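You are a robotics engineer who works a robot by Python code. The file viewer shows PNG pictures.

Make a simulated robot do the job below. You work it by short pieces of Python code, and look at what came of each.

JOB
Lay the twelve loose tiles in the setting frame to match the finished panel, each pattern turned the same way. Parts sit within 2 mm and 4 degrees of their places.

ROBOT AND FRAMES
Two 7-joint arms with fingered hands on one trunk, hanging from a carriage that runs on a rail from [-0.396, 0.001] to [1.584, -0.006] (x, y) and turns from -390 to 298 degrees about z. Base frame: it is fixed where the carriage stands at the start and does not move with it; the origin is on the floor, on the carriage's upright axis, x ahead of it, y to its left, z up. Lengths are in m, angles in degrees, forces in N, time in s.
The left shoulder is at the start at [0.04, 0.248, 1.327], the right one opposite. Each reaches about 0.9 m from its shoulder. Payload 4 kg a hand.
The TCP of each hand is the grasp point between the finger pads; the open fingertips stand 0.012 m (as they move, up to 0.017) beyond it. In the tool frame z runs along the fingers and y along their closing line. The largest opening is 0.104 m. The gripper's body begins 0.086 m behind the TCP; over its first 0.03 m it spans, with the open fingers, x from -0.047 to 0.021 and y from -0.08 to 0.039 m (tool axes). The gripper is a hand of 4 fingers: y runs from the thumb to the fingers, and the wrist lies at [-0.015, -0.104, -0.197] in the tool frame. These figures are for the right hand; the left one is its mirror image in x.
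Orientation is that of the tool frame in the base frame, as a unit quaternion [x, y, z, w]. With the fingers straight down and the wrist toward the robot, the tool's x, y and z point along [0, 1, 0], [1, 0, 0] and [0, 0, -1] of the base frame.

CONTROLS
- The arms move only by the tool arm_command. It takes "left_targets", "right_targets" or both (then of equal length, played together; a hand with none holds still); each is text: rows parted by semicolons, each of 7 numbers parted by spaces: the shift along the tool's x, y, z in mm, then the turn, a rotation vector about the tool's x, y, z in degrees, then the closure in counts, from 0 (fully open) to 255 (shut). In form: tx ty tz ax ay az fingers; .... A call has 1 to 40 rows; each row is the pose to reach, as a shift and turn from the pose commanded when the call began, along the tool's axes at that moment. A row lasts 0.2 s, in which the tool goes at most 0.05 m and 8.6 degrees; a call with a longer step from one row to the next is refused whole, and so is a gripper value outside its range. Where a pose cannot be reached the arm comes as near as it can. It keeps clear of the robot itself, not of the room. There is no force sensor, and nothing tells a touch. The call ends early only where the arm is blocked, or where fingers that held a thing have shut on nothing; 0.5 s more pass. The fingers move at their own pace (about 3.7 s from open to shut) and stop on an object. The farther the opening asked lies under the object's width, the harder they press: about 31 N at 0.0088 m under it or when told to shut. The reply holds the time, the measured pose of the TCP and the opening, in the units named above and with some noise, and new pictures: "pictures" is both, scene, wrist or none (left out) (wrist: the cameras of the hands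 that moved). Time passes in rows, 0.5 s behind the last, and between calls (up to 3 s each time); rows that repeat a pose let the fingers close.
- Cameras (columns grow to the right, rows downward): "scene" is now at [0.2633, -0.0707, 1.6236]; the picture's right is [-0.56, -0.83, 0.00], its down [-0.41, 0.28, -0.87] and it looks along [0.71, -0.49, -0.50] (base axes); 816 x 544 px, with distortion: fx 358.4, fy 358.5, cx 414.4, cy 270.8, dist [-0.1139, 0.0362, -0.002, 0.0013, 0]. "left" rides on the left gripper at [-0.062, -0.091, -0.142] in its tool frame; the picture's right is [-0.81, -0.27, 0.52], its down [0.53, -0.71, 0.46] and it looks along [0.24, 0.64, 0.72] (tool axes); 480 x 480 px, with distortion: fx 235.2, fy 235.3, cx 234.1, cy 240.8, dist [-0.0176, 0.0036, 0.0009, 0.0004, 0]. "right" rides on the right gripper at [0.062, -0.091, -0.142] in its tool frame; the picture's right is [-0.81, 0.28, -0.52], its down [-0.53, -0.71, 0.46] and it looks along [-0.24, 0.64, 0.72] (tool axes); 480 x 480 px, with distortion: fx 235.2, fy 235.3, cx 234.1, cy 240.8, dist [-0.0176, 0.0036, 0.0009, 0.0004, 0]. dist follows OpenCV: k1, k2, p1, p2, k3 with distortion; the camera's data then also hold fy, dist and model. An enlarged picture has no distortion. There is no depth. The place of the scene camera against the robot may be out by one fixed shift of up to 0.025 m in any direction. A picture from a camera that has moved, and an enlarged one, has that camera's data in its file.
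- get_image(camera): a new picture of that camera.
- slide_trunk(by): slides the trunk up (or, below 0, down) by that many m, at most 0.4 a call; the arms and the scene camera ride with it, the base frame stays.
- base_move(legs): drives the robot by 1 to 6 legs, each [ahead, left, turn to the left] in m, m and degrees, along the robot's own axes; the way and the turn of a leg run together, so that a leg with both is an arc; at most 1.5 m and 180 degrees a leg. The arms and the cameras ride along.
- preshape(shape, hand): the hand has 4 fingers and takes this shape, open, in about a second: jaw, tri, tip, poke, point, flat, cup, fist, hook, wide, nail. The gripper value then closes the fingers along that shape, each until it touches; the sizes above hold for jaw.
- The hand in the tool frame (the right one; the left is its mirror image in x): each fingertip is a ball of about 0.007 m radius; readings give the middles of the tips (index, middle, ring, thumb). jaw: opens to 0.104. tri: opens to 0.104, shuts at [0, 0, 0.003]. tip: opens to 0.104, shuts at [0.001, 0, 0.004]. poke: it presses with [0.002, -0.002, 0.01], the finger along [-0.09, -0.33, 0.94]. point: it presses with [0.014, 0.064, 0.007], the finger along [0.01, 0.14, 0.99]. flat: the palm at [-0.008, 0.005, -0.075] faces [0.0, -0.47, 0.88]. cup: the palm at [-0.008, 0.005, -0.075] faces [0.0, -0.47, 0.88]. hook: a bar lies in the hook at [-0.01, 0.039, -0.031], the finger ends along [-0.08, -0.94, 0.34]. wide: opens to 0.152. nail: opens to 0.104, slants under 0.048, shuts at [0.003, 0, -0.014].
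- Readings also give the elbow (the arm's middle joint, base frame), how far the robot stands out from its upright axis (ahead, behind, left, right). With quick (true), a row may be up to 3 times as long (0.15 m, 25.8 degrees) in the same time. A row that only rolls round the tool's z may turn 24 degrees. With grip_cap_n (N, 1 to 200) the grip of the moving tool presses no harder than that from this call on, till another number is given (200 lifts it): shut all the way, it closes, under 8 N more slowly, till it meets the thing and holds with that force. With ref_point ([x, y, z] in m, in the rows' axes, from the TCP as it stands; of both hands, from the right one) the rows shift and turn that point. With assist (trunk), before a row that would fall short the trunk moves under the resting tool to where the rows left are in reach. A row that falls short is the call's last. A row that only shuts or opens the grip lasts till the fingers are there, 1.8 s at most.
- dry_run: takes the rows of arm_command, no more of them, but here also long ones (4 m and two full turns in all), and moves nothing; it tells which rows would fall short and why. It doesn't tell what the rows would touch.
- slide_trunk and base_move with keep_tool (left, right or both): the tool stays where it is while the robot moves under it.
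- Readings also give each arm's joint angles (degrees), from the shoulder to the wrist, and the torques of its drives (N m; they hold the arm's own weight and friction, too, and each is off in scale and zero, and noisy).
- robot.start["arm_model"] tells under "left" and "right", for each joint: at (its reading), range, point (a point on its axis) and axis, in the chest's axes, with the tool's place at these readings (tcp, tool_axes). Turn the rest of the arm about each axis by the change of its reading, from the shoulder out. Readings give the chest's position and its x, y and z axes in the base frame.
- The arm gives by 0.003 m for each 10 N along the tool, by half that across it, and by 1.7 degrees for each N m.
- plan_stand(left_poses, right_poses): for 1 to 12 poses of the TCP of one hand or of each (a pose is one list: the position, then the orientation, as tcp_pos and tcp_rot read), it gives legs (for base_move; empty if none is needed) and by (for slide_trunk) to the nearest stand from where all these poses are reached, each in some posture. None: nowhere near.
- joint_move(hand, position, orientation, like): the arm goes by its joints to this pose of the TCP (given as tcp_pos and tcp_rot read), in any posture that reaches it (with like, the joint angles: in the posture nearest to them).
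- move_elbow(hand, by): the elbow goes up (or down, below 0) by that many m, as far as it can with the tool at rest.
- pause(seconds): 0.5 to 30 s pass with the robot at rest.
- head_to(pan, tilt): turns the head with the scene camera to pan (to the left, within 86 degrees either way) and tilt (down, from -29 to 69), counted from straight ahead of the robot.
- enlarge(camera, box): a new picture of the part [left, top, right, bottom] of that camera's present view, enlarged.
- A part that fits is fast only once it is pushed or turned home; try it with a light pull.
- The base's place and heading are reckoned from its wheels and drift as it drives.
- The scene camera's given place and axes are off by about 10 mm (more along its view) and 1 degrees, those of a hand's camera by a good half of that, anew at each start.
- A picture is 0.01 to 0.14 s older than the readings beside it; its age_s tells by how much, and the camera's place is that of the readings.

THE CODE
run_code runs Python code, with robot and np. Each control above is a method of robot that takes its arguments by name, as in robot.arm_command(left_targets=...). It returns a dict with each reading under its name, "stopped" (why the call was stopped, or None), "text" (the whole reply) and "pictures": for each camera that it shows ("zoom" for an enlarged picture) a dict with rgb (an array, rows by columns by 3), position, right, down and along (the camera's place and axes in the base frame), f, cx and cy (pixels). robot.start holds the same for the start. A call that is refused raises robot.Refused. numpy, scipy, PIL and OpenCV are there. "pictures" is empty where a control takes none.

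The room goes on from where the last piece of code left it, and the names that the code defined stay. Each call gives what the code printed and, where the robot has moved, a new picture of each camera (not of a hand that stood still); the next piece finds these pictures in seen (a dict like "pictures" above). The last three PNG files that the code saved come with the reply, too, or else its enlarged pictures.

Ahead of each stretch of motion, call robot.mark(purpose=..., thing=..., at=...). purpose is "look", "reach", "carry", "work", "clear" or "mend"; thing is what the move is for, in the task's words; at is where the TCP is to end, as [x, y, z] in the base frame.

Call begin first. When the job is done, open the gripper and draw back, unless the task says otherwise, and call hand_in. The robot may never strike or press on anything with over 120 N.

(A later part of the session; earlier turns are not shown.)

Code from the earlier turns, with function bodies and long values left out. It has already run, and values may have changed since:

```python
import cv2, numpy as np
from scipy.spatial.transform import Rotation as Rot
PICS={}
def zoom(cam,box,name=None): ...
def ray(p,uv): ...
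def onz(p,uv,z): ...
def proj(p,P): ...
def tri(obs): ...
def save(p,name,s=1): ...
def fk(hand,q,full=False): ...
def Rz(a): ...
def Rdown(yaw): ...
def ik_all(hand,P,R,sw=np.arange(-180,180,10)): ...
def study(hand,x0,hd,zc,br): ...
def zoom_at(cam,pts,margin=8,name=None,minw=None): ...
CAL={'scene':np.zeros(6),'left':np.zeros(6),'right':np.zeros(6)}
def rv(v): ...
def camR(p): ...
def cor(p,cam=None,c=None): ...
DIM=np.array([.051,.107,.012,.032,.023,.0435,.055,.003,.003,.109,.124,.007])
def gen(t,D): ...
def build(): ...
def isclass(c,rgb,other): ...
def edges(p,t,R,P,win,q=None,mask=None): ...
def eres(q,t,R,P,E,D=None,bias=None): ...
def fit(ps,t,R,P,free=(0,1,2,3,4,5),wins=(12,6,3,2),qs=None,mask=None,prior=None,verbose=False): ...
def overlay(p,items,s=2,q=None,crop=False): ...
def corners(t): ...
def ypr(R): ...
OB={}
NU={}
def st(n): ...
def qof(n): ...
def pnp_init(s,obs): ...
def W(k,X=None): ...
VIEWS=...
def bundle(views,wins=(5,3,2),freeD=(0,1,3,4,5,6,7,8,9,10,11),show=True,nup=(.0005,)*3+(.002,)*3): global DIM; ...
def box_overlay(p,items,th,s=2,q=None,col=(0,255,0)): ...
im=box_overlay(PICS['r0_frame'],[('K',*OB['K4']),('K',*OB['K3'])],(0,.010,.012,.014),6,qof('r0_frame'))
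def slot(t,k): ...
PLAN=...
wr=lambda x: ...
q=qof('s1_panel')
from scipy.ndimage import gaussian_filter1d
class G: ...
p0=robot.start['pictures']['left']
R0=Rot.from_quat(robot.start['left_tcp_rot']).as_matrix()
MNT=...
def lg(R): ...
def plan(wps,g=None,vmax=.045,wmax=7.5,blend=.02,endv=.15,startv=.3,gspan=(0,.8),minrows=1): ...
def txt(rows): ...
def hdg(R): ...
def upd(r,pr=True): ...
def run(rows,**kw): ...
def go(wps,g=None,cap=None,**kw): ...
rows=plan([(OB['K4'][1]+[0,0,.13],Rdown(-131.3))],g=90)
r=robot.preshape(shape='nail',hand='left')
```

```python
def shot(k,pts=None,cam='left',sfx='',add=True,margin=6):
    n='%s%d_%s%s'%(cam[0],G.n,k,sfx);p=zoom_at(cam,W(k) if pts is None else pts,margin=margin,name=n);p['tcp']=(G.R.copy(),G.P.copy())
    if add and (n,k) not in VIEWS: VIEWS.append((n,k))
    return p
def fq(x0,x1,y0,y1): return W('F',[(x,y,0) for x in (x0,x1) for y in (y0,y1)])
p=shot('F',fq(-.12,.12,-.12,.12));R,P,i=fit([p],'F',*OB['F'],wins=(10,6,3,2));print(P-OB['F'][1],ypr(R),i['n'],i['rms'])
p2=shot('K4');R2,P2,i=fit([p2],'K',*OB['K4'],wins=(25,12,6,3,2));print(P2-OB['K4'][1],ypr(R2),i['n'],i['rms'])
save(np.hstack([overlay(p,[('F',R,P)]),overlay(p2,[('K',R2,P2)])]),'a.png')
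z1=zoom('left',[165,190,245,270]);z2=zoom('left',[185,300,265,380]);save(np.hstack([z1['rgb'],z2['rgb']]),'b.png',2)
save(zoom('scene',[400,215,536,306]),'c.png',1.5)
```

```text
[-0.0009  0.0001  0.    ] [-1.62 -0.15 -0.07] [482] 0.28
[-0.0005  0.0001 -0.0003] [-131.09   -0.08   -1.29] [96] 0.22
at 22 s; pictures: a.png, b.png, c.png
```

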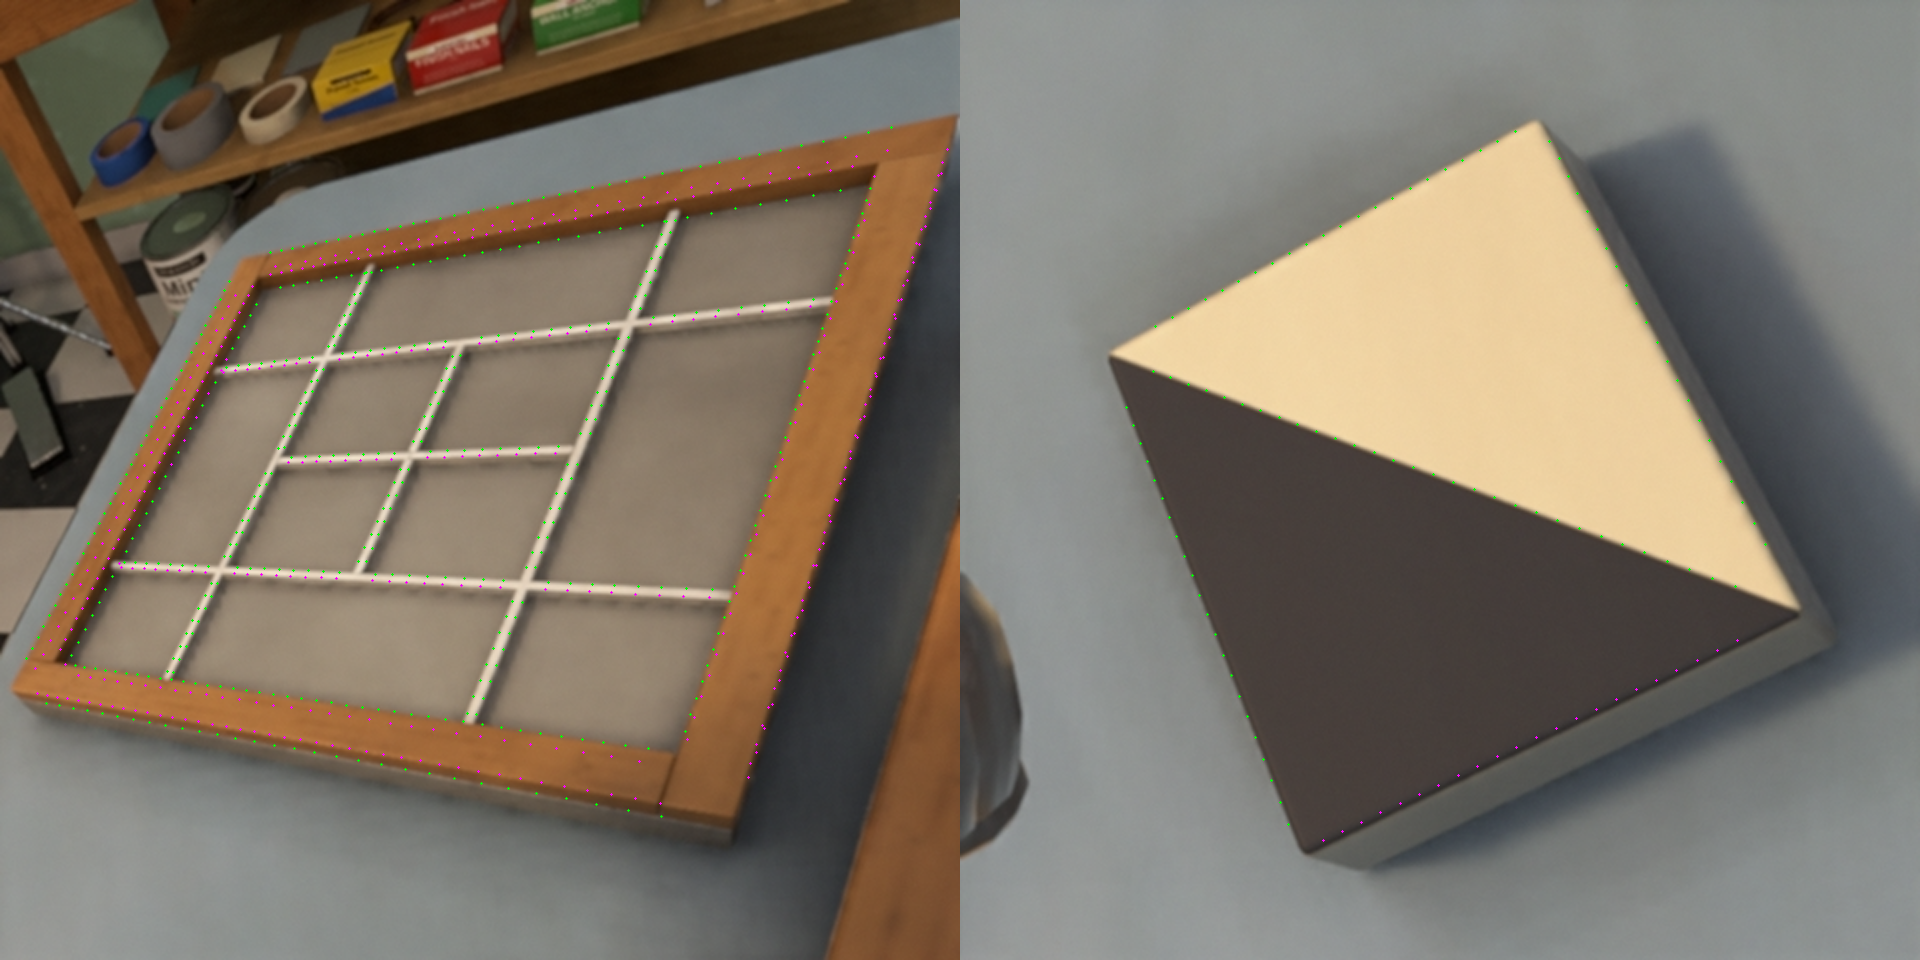

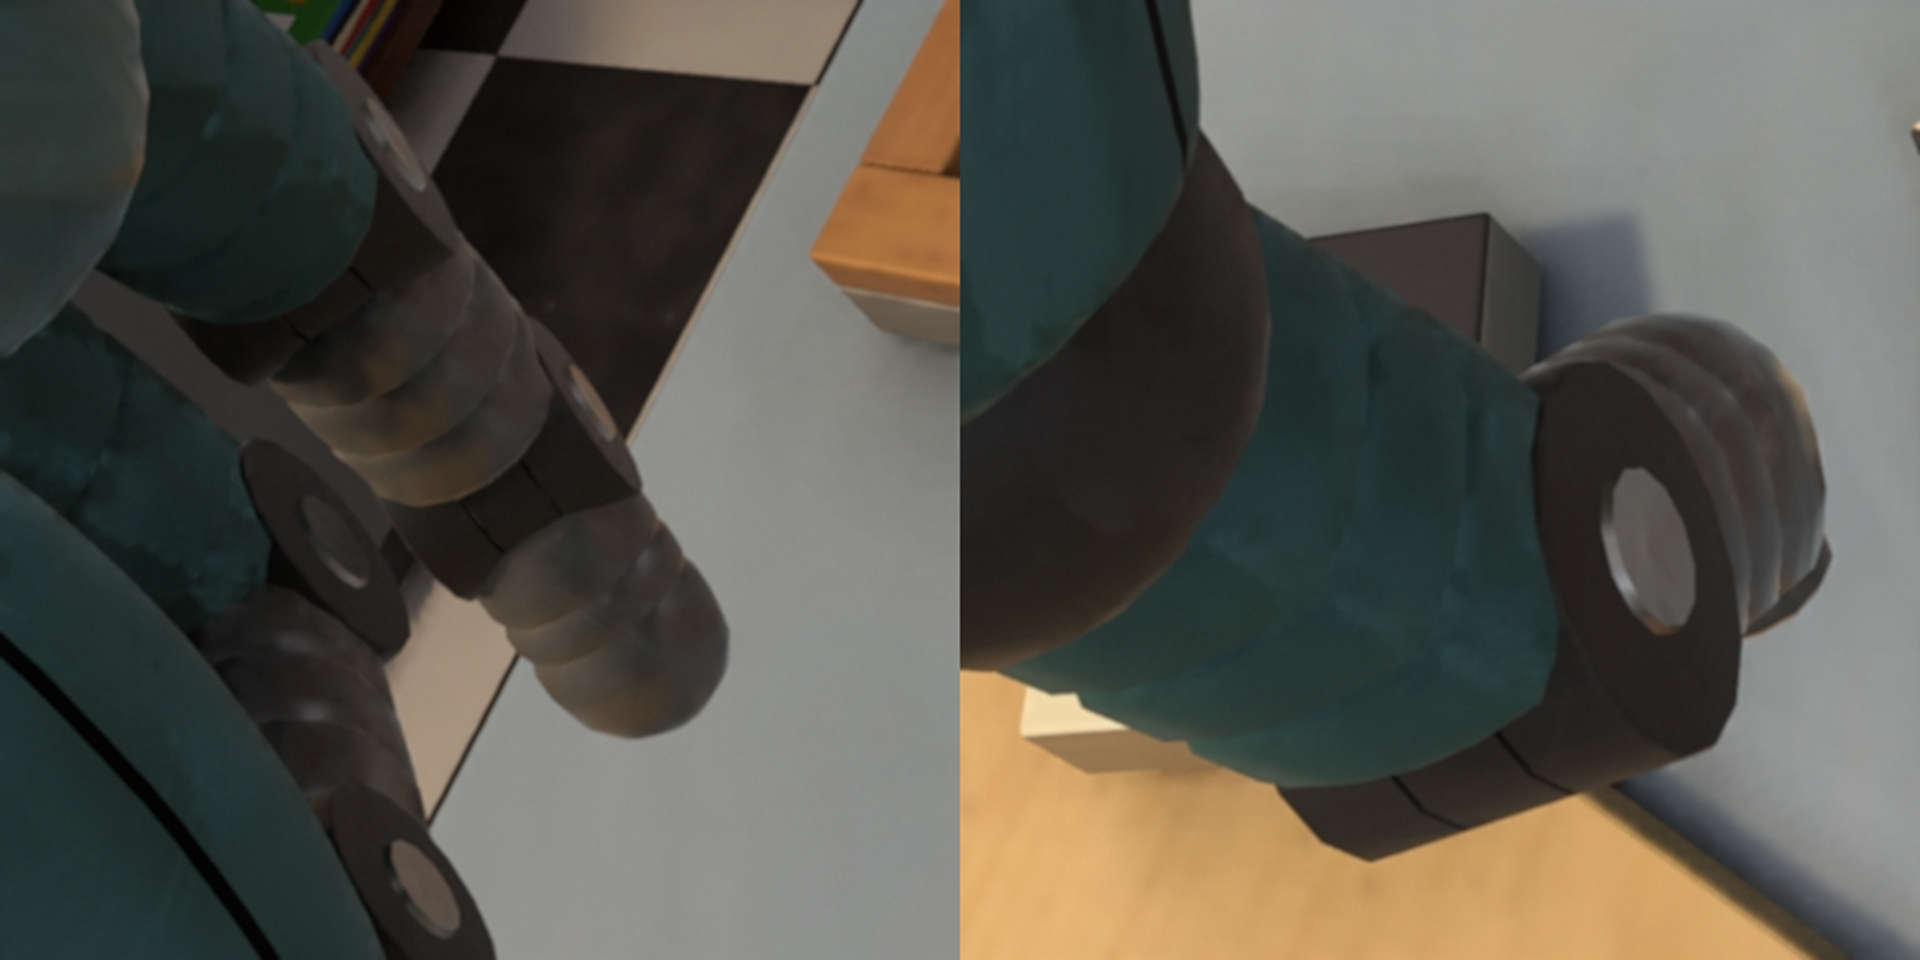

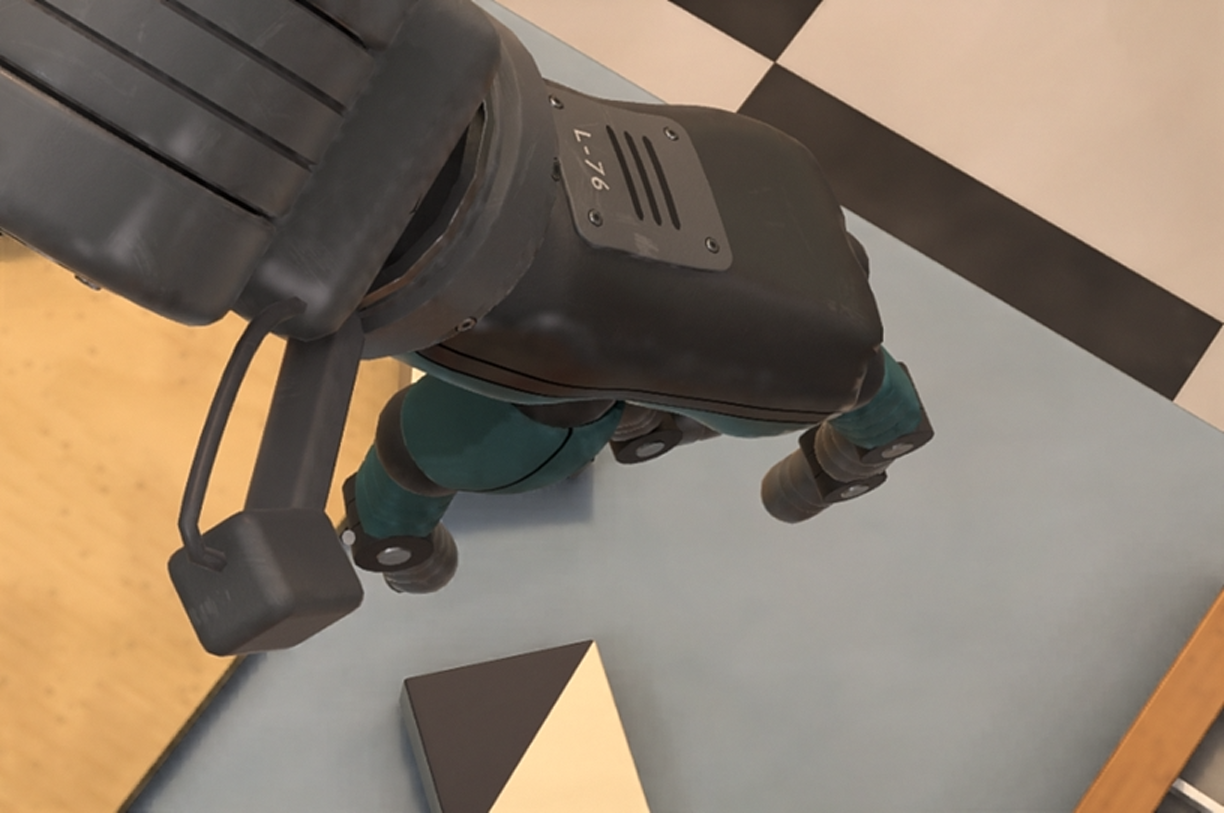

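```python
for j,(x0,x1,y0,y1) in enumerate([(-.12,0,-.12,0),(-.12,0,0,.12),(0,.12,-.12,0),(0,.12,0,.12)]): shot('F',fq(x0,x1,y0,y1),sfx=str(j))
shot('K2')
bundle(VIEWS,wins=(8,4,2),show=False)
MP=np.array([-.062,-.091,-.142]);MR=Rot.from_matrix([m[0] for m in MNT]).mean().as_matrix()
def intool(p):
    q=dict(p);q['position']=MP.copy();q['right'],q['down'],q['along']=MR.T;q['cam']='left';return cor(q)
def tipview(zs,tips,rad=(.007,.008),s=2):
    ims=[]
    for z,tp,rr in zip(zs,tips,rad):
        q=intool(z);im=cv2.resize(z['rgb'],None,fx=s,fy=s,interpolation=cv2.INTER_CUBIC)
        v=tp-q['position'];v/=np.linalg.norm(v);e1=np.cross(v,[0,0,1]);e1/=np.linalg.norm(e1);e2=np.cross(v,e1)
        for u in proj(q,[tp]+[tp+rr*(e1*np.cos(t)+e2*np.sin(t)) for t in np.linspace(0,6.28,40)]): cv2.circle(im,tuple((u*s).astype(int).tolist()),2,(0,255,0),-1)
        ims.append(im)
    return np.hstack(ims)
save(tipview([z1,z2],np.array(G.r['left_fingertips'])[[0,3]]),'a.png')
```

```text
{'s': 49.89, 'L': 104.44, 'th': 13.0, 'tooth': 33.18, 'r1': 24.96, 'r2': 42.64, 'p': 54.34, 'w': 2.78, 'h': 3.54, 'a': 107.46, 'bo': 122.46, 'H': 7.54} sd s 0.13640065081690994 {'scene': 0.02, 'left': 0.15, 'right': 0.16}
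scene [ -0.5313  12.9166  25.4396   1.3917  12.5026 -11.4941] sd [1.6 1.8 3.5 0.4 2.4 4.9]
left [-1.6932  1.1126 -2.2996  3.9258 -3.8041  1.0733] sd [2.  1.8 2.7 3.1 2.8 4.1]
l0 [-0.8  3.   0.1 -0.4 -2.1 -0. ]
l1 [-0.  -0.  -0.1 -0.2 -1.1  0.7]
l3 [-0.   0.   0.   0.4  1.  -0.6]
r0 [ 7.1 -1.2  3.2  1.7  7.  -0.6]
s0 [ 1.7  6.8 -6.5  0.4  0.4 -0.1]
s1 [-0.  0.  0.  0.  0. -0.]
B1 [ 1.4717 -0.6633  0.8878] [175.7   0.    0. ] [  1.8   2.5 100. ]
B2 [ 1.3529 -0.6721  0.8878] [64.96  0.    0.  ] [  1.6   2.  100. ]
B3 [ 1.2187 -0.2962  0.8878] [8.51 0.   0.  ] [  1.3   1.3 100. ]
B4 [ 1.1019 -0.343   0.8838] [178.48  -0.67 -11.32] [1.  0.9 3.8]
F [ 0.8131 -0.5411  0.879 ] [-1.62  0.    0.  ] [1.  1.4 3.8]
K1 [ 1.2517 -0.5911  0.8878] [44.58  0.    0.  ] [  1.2   1.4 100. ]
K2 [ 1.2123 -0.3898  0.8878] [1.29 0.   0.  ] [  1.    1.2 100. ]
K3 [ 1.1156 -0.5987  0.8859] [ 32.2    0.18 -11.82] [1.  0.9 3.8]
K4 [ 1.0529 -0.5127  0.8784] [-131.21    0.      0.  ] [0.8 0.7 3.8]
R1 [ 1.5137 -0.4464  0.8878] [-90.23   0.     0.  ] [  1.5   2.7 100. ]
R2 [ 1.3664 -0.5603  0.8878] [-174.33    0.      0.  ] [  1.3   2.  100. ]
R3 [ 1.3266 -0.4566  0.8878] [17.25  0.    0.  ] [  1.1   1.7 100. ]
R4 [ 1.3206 -0.2745  0.8878] [-6.61  0.    0.  ] [  1.5   1.8 100. ]
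at 22 s; pictures: a.png
```

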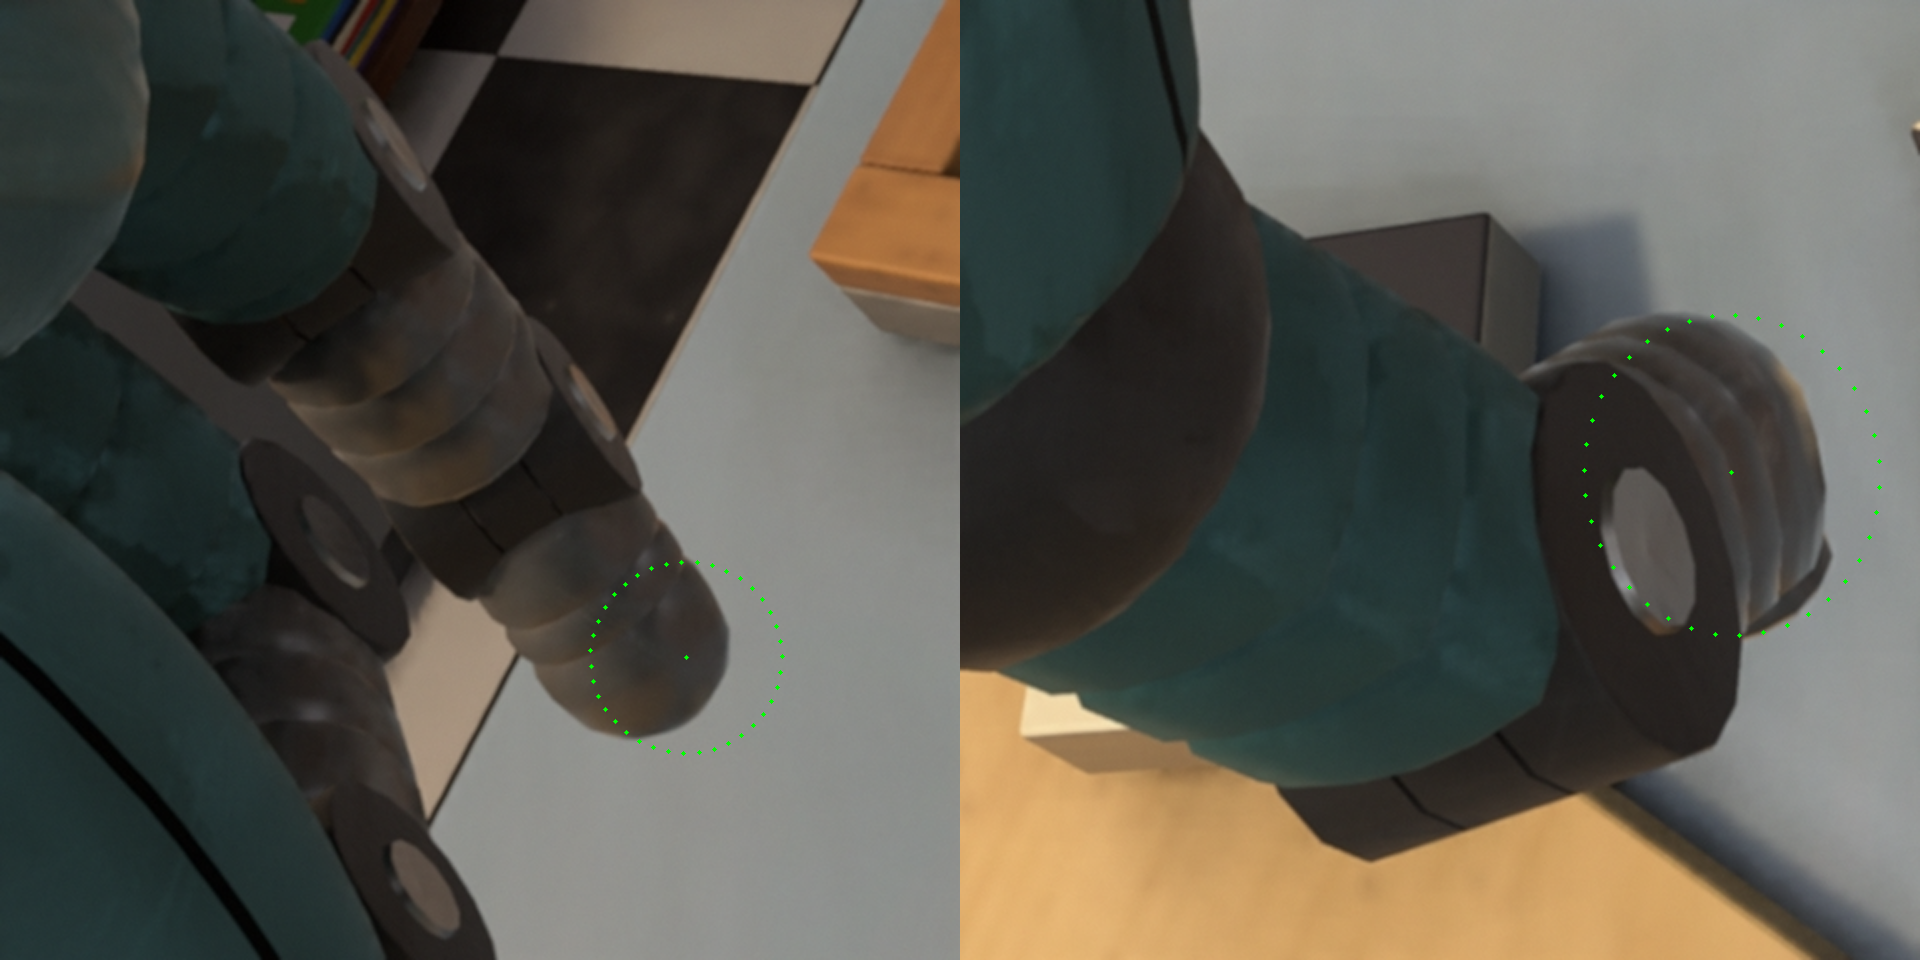

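```python
ps=zoom('scene',[400,232,536,323],'s3_tips');ps['cam']='scene'
R,P,i=fit([ps],'K',*OB['K4'],free=(0,1,5));print(P-OB['K4'][1],i['rms'])
def crop(p,c,h=50,s=8):
    c=np.round(c).astype(int);im=cv2.resize(p['rgb'][c[1]-h:c[1]+h,c[0]-h:c[0]+h],None,fx=s,fy=s,interpolation=cv2.INTER_CUBIC)
    return (255*(im/255.)**.7).astype(np.uint8),c-h
tips=np.array(G.r['left_fingertips'])[[0,3]]
uv=proj(cor(ps),tips@G.R.T+G.P);cr=[crop(ps,u) for u in uv];print([c[1] for c in cr],uv)
save(np.hstack([c[0] for c in cr]),'a.png')
```

```text
[-0.0001 -0.0001  0.    ] 0.2
[array([475, 186]), array([226, 229])] [[525.2005 235.8537]
 [275.7985 279.1755]]
at 22 s; pictures: a.png
```

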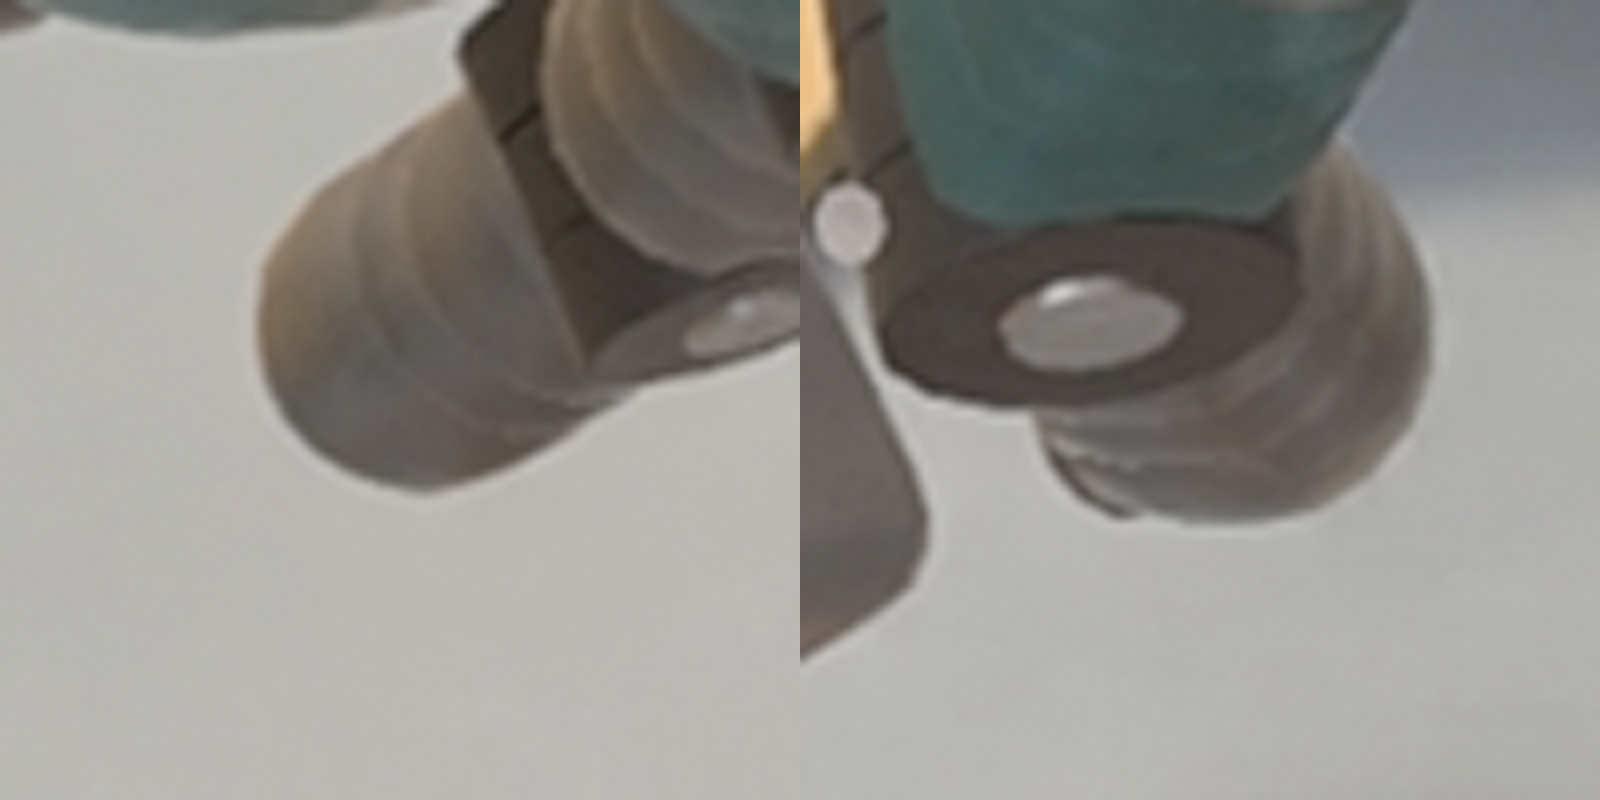

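```python
z1['cam']=z2['cam']='left';cc=CAL['left']+NU['l3']
Xi,e=tri([(cor(ps),np.array([415,332])/8+cr[0][1]-.5),(cor(z1,c=cc),np.array([635,643])/2)]);print(Xi,e)
Xt,e=tri([(cor(ps),np.array([440,335])/8+cr[1][1]-.5),(cor(z2,c=cc),np.array([718,475])/2)]);print(Xt,e)
q=cor(z1,c=cc);qt=intool(z1)
for X,tp in zip((Xi,Xt),tips):
    Y=camR(qt)@camR(q).T@(X-q['position'])+qt['position'];print('tool via cam',Y*1000,'diff',(Y-tp)*1000,' via tcp',(G.R.T@(X-G.P)-tp)*1000)
```

```text
[ 1.0254 -0.5456  1.0024] [array([-0.1, -0.2]), array([ 0.4, -0.2])]
[ 1.082  -0.4884  0.9967] [array([-0.1, -0.3]), array([ 0.8, -0.5])]
tool via cam [ 0.6578 39.2294 -5.2827] diff [ 0.7578 -1.7706 -6.1827]  via tcp [ 0.5904 -0.6974 -5.8465]
tool via cam [  5.7619 -41.0669   0.6028] diff [3.2619 1.4331 0.6028]  via tcp [3.2124 2.5222 1.0512]
at 22 s; pictures: none, as the robot has not moved
```

```python
qt=intool(z1);RC=camR(qt).T.copy();TC=RC@(np.array([.0025,.0013,-.0015])-qt['position'])
def toolpose(q=None):
    if q is None: q=robot.get_image(camera='left')['pictures']['left'];q['cam']='left';q=cor(q)
    return camR(q)@RC,q['position']+camR(q)@TC
def intool(p):
    q=dict(p);q['position']=-RC.T@TC;q['right'],q['down'],q['along']=RC;q['cam']='left';return q
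def upd(r,pr=True):
    G.r=r;G.Pr=np.array(r['left_tcp_pos']);G.Rr=Rot.from_quat(r['left_tcp_rot']).as_matrix();G.n+=1
    G.R,G.P=toolpose();G.tips=np.array(r['left_fingertips'])[[0,3]];LOG.append((G.n,G.P,G.R,G.Pr,G.Rr,r['left_joint angles'],G.tips,r['left_grip_width'],G.g,r['left_joint torques']))
    if pr: print('st',G.n,'t',r['clock'],'stop',r['stopped'],'P',G.P,'(read %s)'%((G.Pr-G.P)*1000).round(1),'hd %.2f'%hdg(G.R),'z',G.R[:2,2],'w',r['left_grip_width'],'tips',G.tips.ravel()*1000,'\n   q',r['left_joint angles'],'elb',r['left_elbow'],'chest',r['chest position'][2],'tq',r['left_joint torques'])
LOG=[];upd(G.r)
def run(rows,**kw):
    r=robot.arm_command(left_targets=txt(rows),**kw);G.g=round(rows[-1][2]);upd(r)
    e=G.P-rows[-1][0];er=np.degrees(lg(G.R@rows[-1][1].T));print('   miss mm',(e*1000).round(1),'deg',er.round(2))
    G.ok=not(np.linalg.norm(e)>.005 or np.linalg.norm(er)>2 or r['stopped'])
    if not G.ok: print('!! off',r['text'][:400])
    return G.ok
go([(OB['K4'][1]+[0,0,.022],Rdown(-131.2))],g=110)
p2=shot('K4');R2,P2,i=fit([p2],'K',*OB['K4'],wins=(25,12,6,3,2));print(P2-OB['K4'][1],ypr(R2),i['n'],i['rms'])
p=shot('F',fq(-.12,.12,-.12,.12));R,P,i=fit([p],'F',*OB['F'],wins=(10,6,3,2));print(P-OB['F'][1],ypr(R),i['n'],i['rms'])
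save(np.hstack([overlay(p,[('F',R,P)],1),overlay(p2,[('K',R2,P2)],1)]),'a.png')
def tipzooms(): return [zoom_at('left',[G.P+G.R@t],minw=80) for t in G.tips]
zs=tipzooms();save(tipview(zs,G.tips),'b.png',.75)
```

```text
st 4 t 21.9 stop None P [ 1.0519 -0.5183  0.9988] (read [-0.4  3.5 -1.2]) hd -131.03 z [ 0.0044 -0.0014] w 0.0671 tips [ -0.1  41.    0.9   2.5 -42.5   0. ] 
   q [56.0, 72.6, -89.5, 122.4, 31.5, -42.6, 54.7] elb [1.4388, -0.3477, 1.3338] chest 1.4036 tq [10.74, 6.95, 4.0, 2.05, -0.27, 0.48, 0.1]
st 5 t 23.4 stop None P [ 1.0524 -0.5109  0.9015] (read [-0.3  3.3 -3.8]) hd -131.50 z [-0.0061  0.001 ] w 0.0615 tips [ -0.8  30.2  -3.8   0.3 -30.7  -3.9] 
   q [46.3, 64.8, -91.7, 109.9, 16.3, -34.2, 63.9] elb [1.4156, -0.3507, 1.2892] chest 1.4044 tq [11.17, 7.55, 3.61, 2.71, -0.17, 0.23, 0.12]
   miss mm [-0.6  1.8  1. ] deg [ 0.06  0.35 -0.3 ]
[-0.0001 -0.0002  0.0019] [-131.07   -0.24   -0.88] [89] 0.27
[-0.0003 -0.0001  0.0024] [-1.59 -0.16 -0.02] [429] 0.45
at 23 s; pictures: scene, left, a.png, b.png
```

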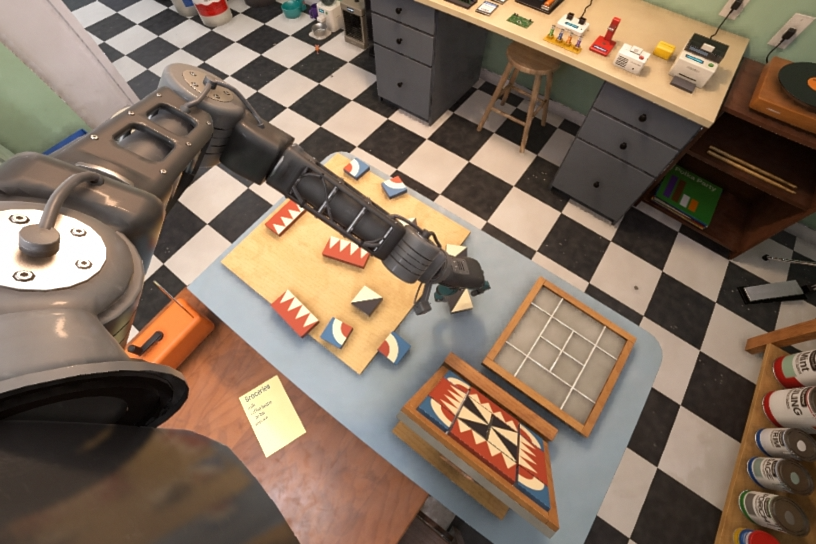

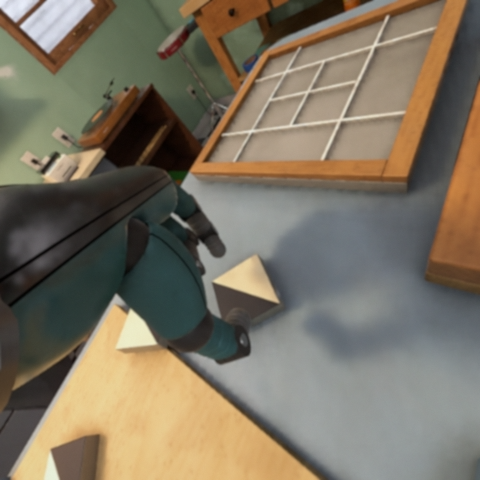

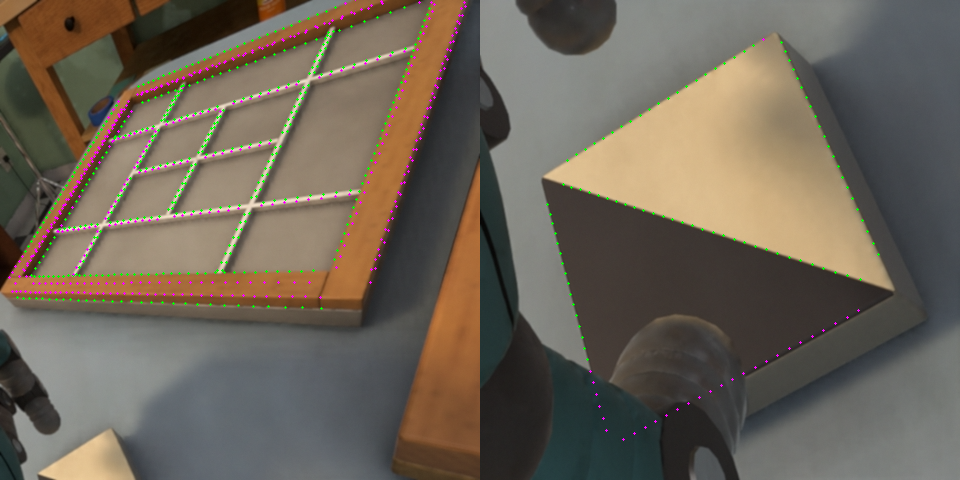

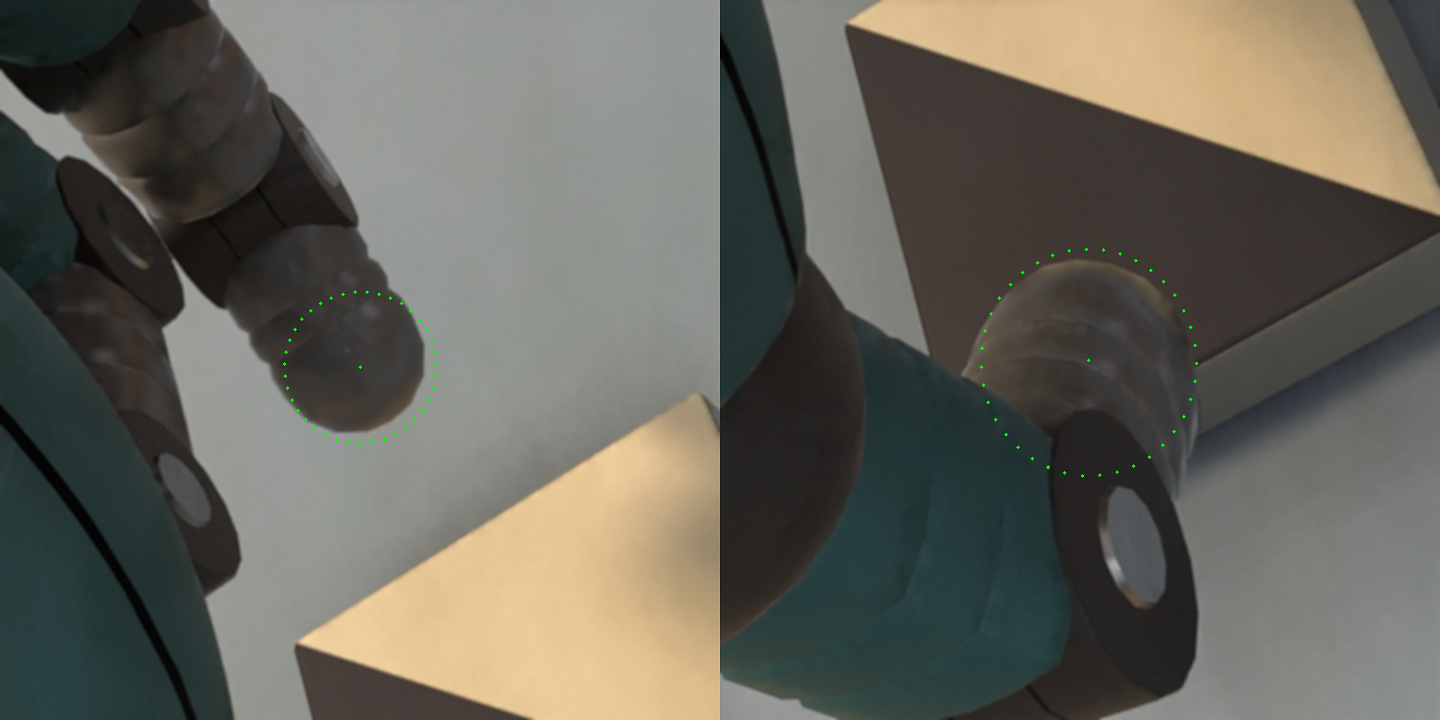

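```python
Pk=P2.copy()
robot.mark(purpose='reach',thing='black and cream tile',at=Pk.tolist())
r=robot.preshape(shape='tip',hand='left');G.g=0;upd(r)
go([(Pk+[0,0,.0015],Rdown(-131.1))],g=104,minrows=7)
p2=shot('K4');R2,P2,i=fit([p2],'K',OB['K4'][0],Pk,wins=(25,12,6,3,2));print(P2-OB['K4'][1],ypr(R2),i['n'],i['rms'],'in tool',G.R.T@(P2-G.P)*1000)
save(overlay(p2,[('K',R2,P2)],2),'a.png')
zs=tipzooms();save(tipview(zs,G.tips),'b.png',.75)
ps=shot('K4',cam='scene',add=False);save(overlay(ps,[('K',*OB['K4'])],3,crop=1000),'c.png')
```

```text
st 6 t 24.3 stop None P [ 1.0523 -0.5111  0.9019] (read [-0.3  3.4 -3.7]) hd -131.49 z [-0.0062  0.0007] w 0.0941 tips [ -0.3  53.7   4.6  -0.4 -58.5   2.1] 
   q [46.3, 64.8, -91.6, 109.9, 16.3, -34.3, 63.9] elb [1.4156, -0.3507, 1.2892] chest 1.4044 tq [11.34, 7.72, 3.36, 2.31, -0.14, 0.33, 0.08]
st 7 t 26.2 stop None P [ 1.0536 -0.5128  0.8823] (read [-2.1  3.4 -1.3]) hd -131.18 z [-0.001  -0.0035] w 0.0582 tips [  0.5  34.8   4.4   0.  -35.8   3.2] 
   q [44.0, 62.7, -90.9, 106.8, 13.2, -33.5, 65.8] elb [1.4087, -0.3521, 1.2766] chest 1.4044 tq [11.27, 7.57, 3.24, 2.63, -0.15, 0.26, 0.1]
   miss mm [0.8 0.1 0.4] deg [-0.2   0.06 -0.08]
[0.0021 0.0017 0.001 ] [-131.72   -0.16    0.07] [69] 0.28 in tool [-0.1174 -2.2825  2.828 ]
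at 26 s; pictures: scene, left, a.png, b.png, c.png
```

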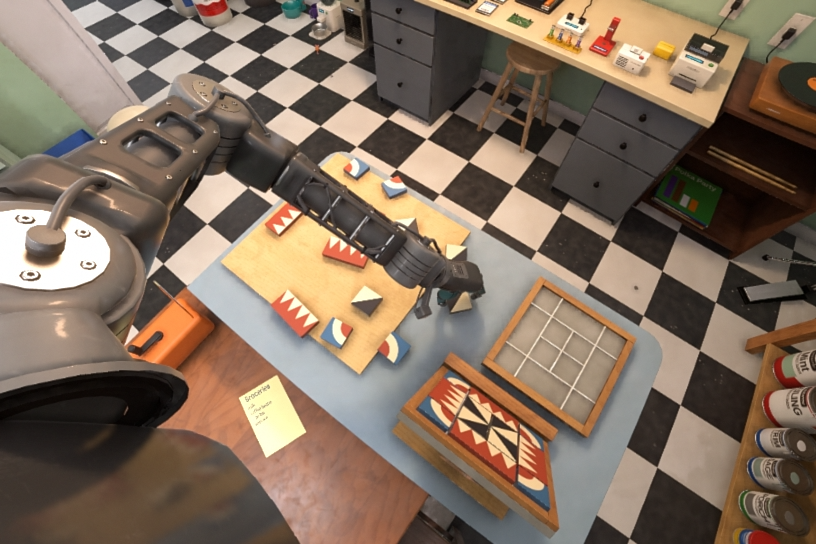

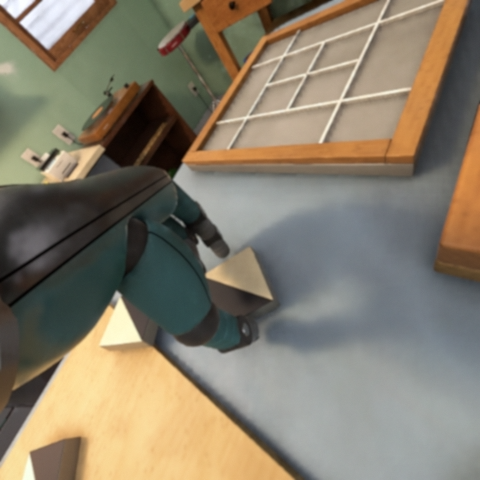

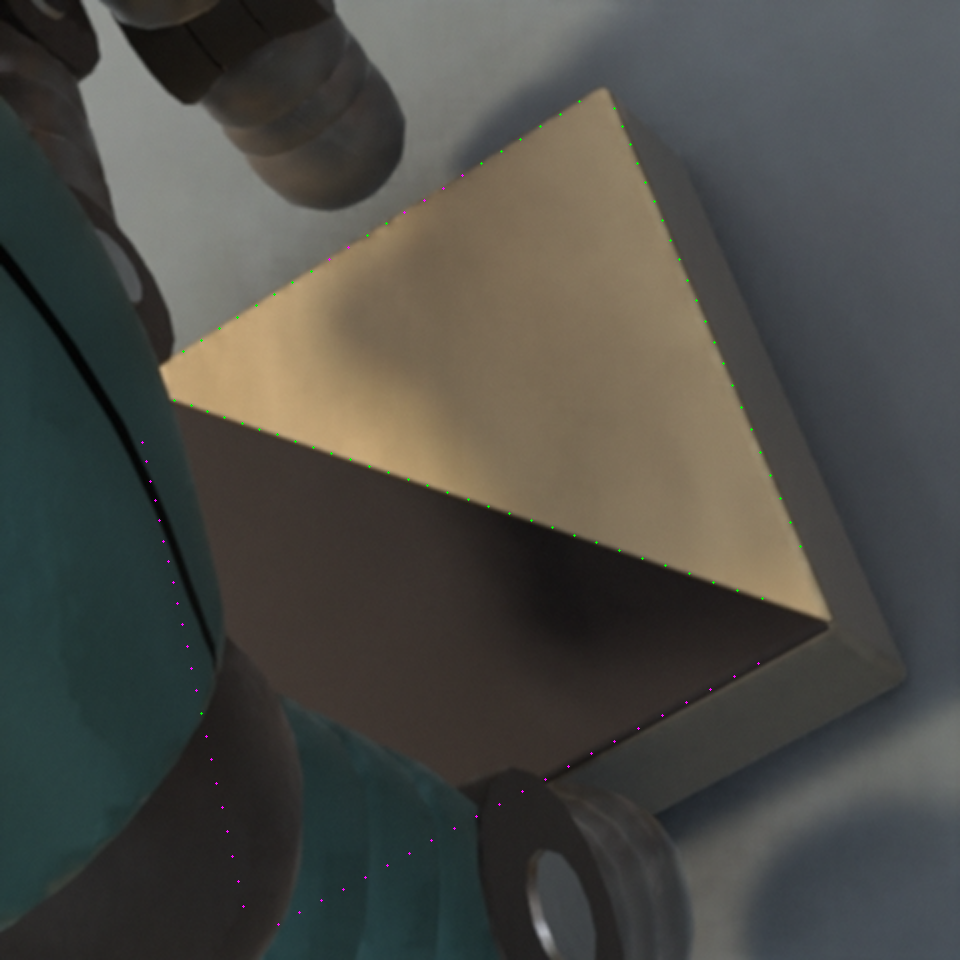

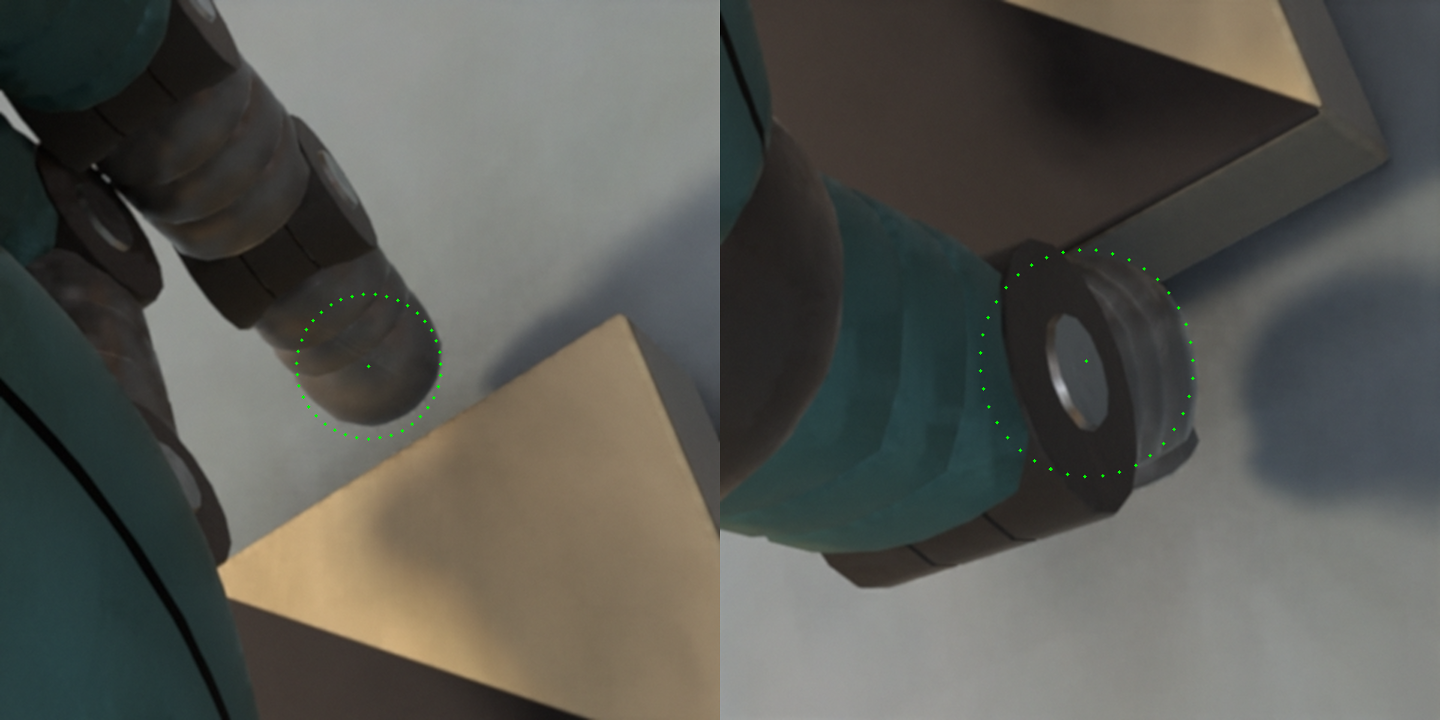

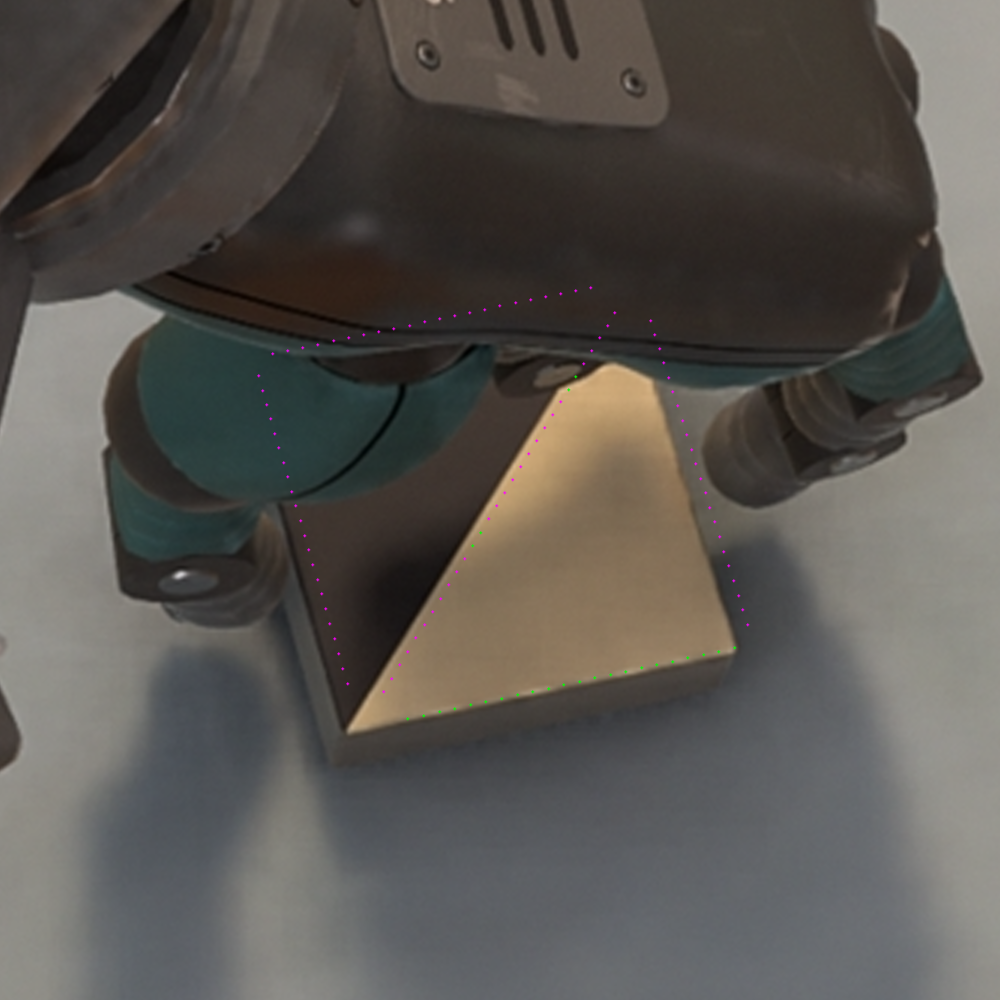

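```python
Rg=Rdown(-131.7);Pg=P2+Rg@np.array([0,.0005,-.0013])
rows=plan([(Pg,Rg)],minrows=2)+[(Pg,Rg,255)]
run(rows,grip_cap_n=10)
def inhand(k,R,P,show=None,wins=(25,12,6,3,2)):
    p=shot(k,corners(k[0])@R.T+P,add=False,margin=8);R,P,i=fit([p],k[0],R,P,wins=wins,prior=[.005]*3+[.1]*3)
    G.hR=G.R.T@R;G.hP=G.R.T@(P-G.P);G.hp=p
    print('tile',k,P,ypr(R),i['n'],i['rms'],'sd',(i['sd']*1000).round(2),'| in tool',(G.hP*1000).round(2),'normal deg',np.degrees(G.hR[:2,2]).round(2),'yaw %.2f'%((np.degrees(np.arctan2(G.hR[1,0],G.hR[0,0]))+45)%90-45))
    if show: save(overlay(p,[(k[0],R,P)],2),show)
    return R,P
R2,P2=inhand('K4',R2,P2,'a.png')
zs=tipzooms();save(tipview(zs,G.tips),'b.png',.75)
ps=shot('K4',cam='scene',add=False);save(overlay(ps,[('K',R2,P2)],3,crop=1000),'c.png')
```

```text
st 8 t 28.1 stop None P [ 1.0545 -0.5102  0.8815] (read [ 0.1  2.5 -1.6]) hd -131.58 z [0.0052 0.0033] w 0.044 tips [  0.   27.3   4.1   0.1 -31.4   3.1] 
   q [44.4, 62.8, -91.4, 106.9, 14.1, -33.5, 64.8] elb [1.4095, -0.3551, 1.2781] chest 1.4044 tq [11.42, 7.08, 2.9, 2.29, -0.17, 0.32, 0.07]
   miss mm [-0.2  1.2  0.7] deg [ 0.19 -0.3   0.12]
tile K4 [ 1.057  -0.5079  0.8798] [-131.66   -0.67    0.72] [60] 0.28 sd [ 0.07  0.37  0.62  8.22 10.24  1.8 ] | in tool [ 0.35 -3.3   1.66] normal deg [ 0.19 -1.31] yaw 0.07
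at 28 s; pictures: scene, left, a.png, b.png, c.png
```

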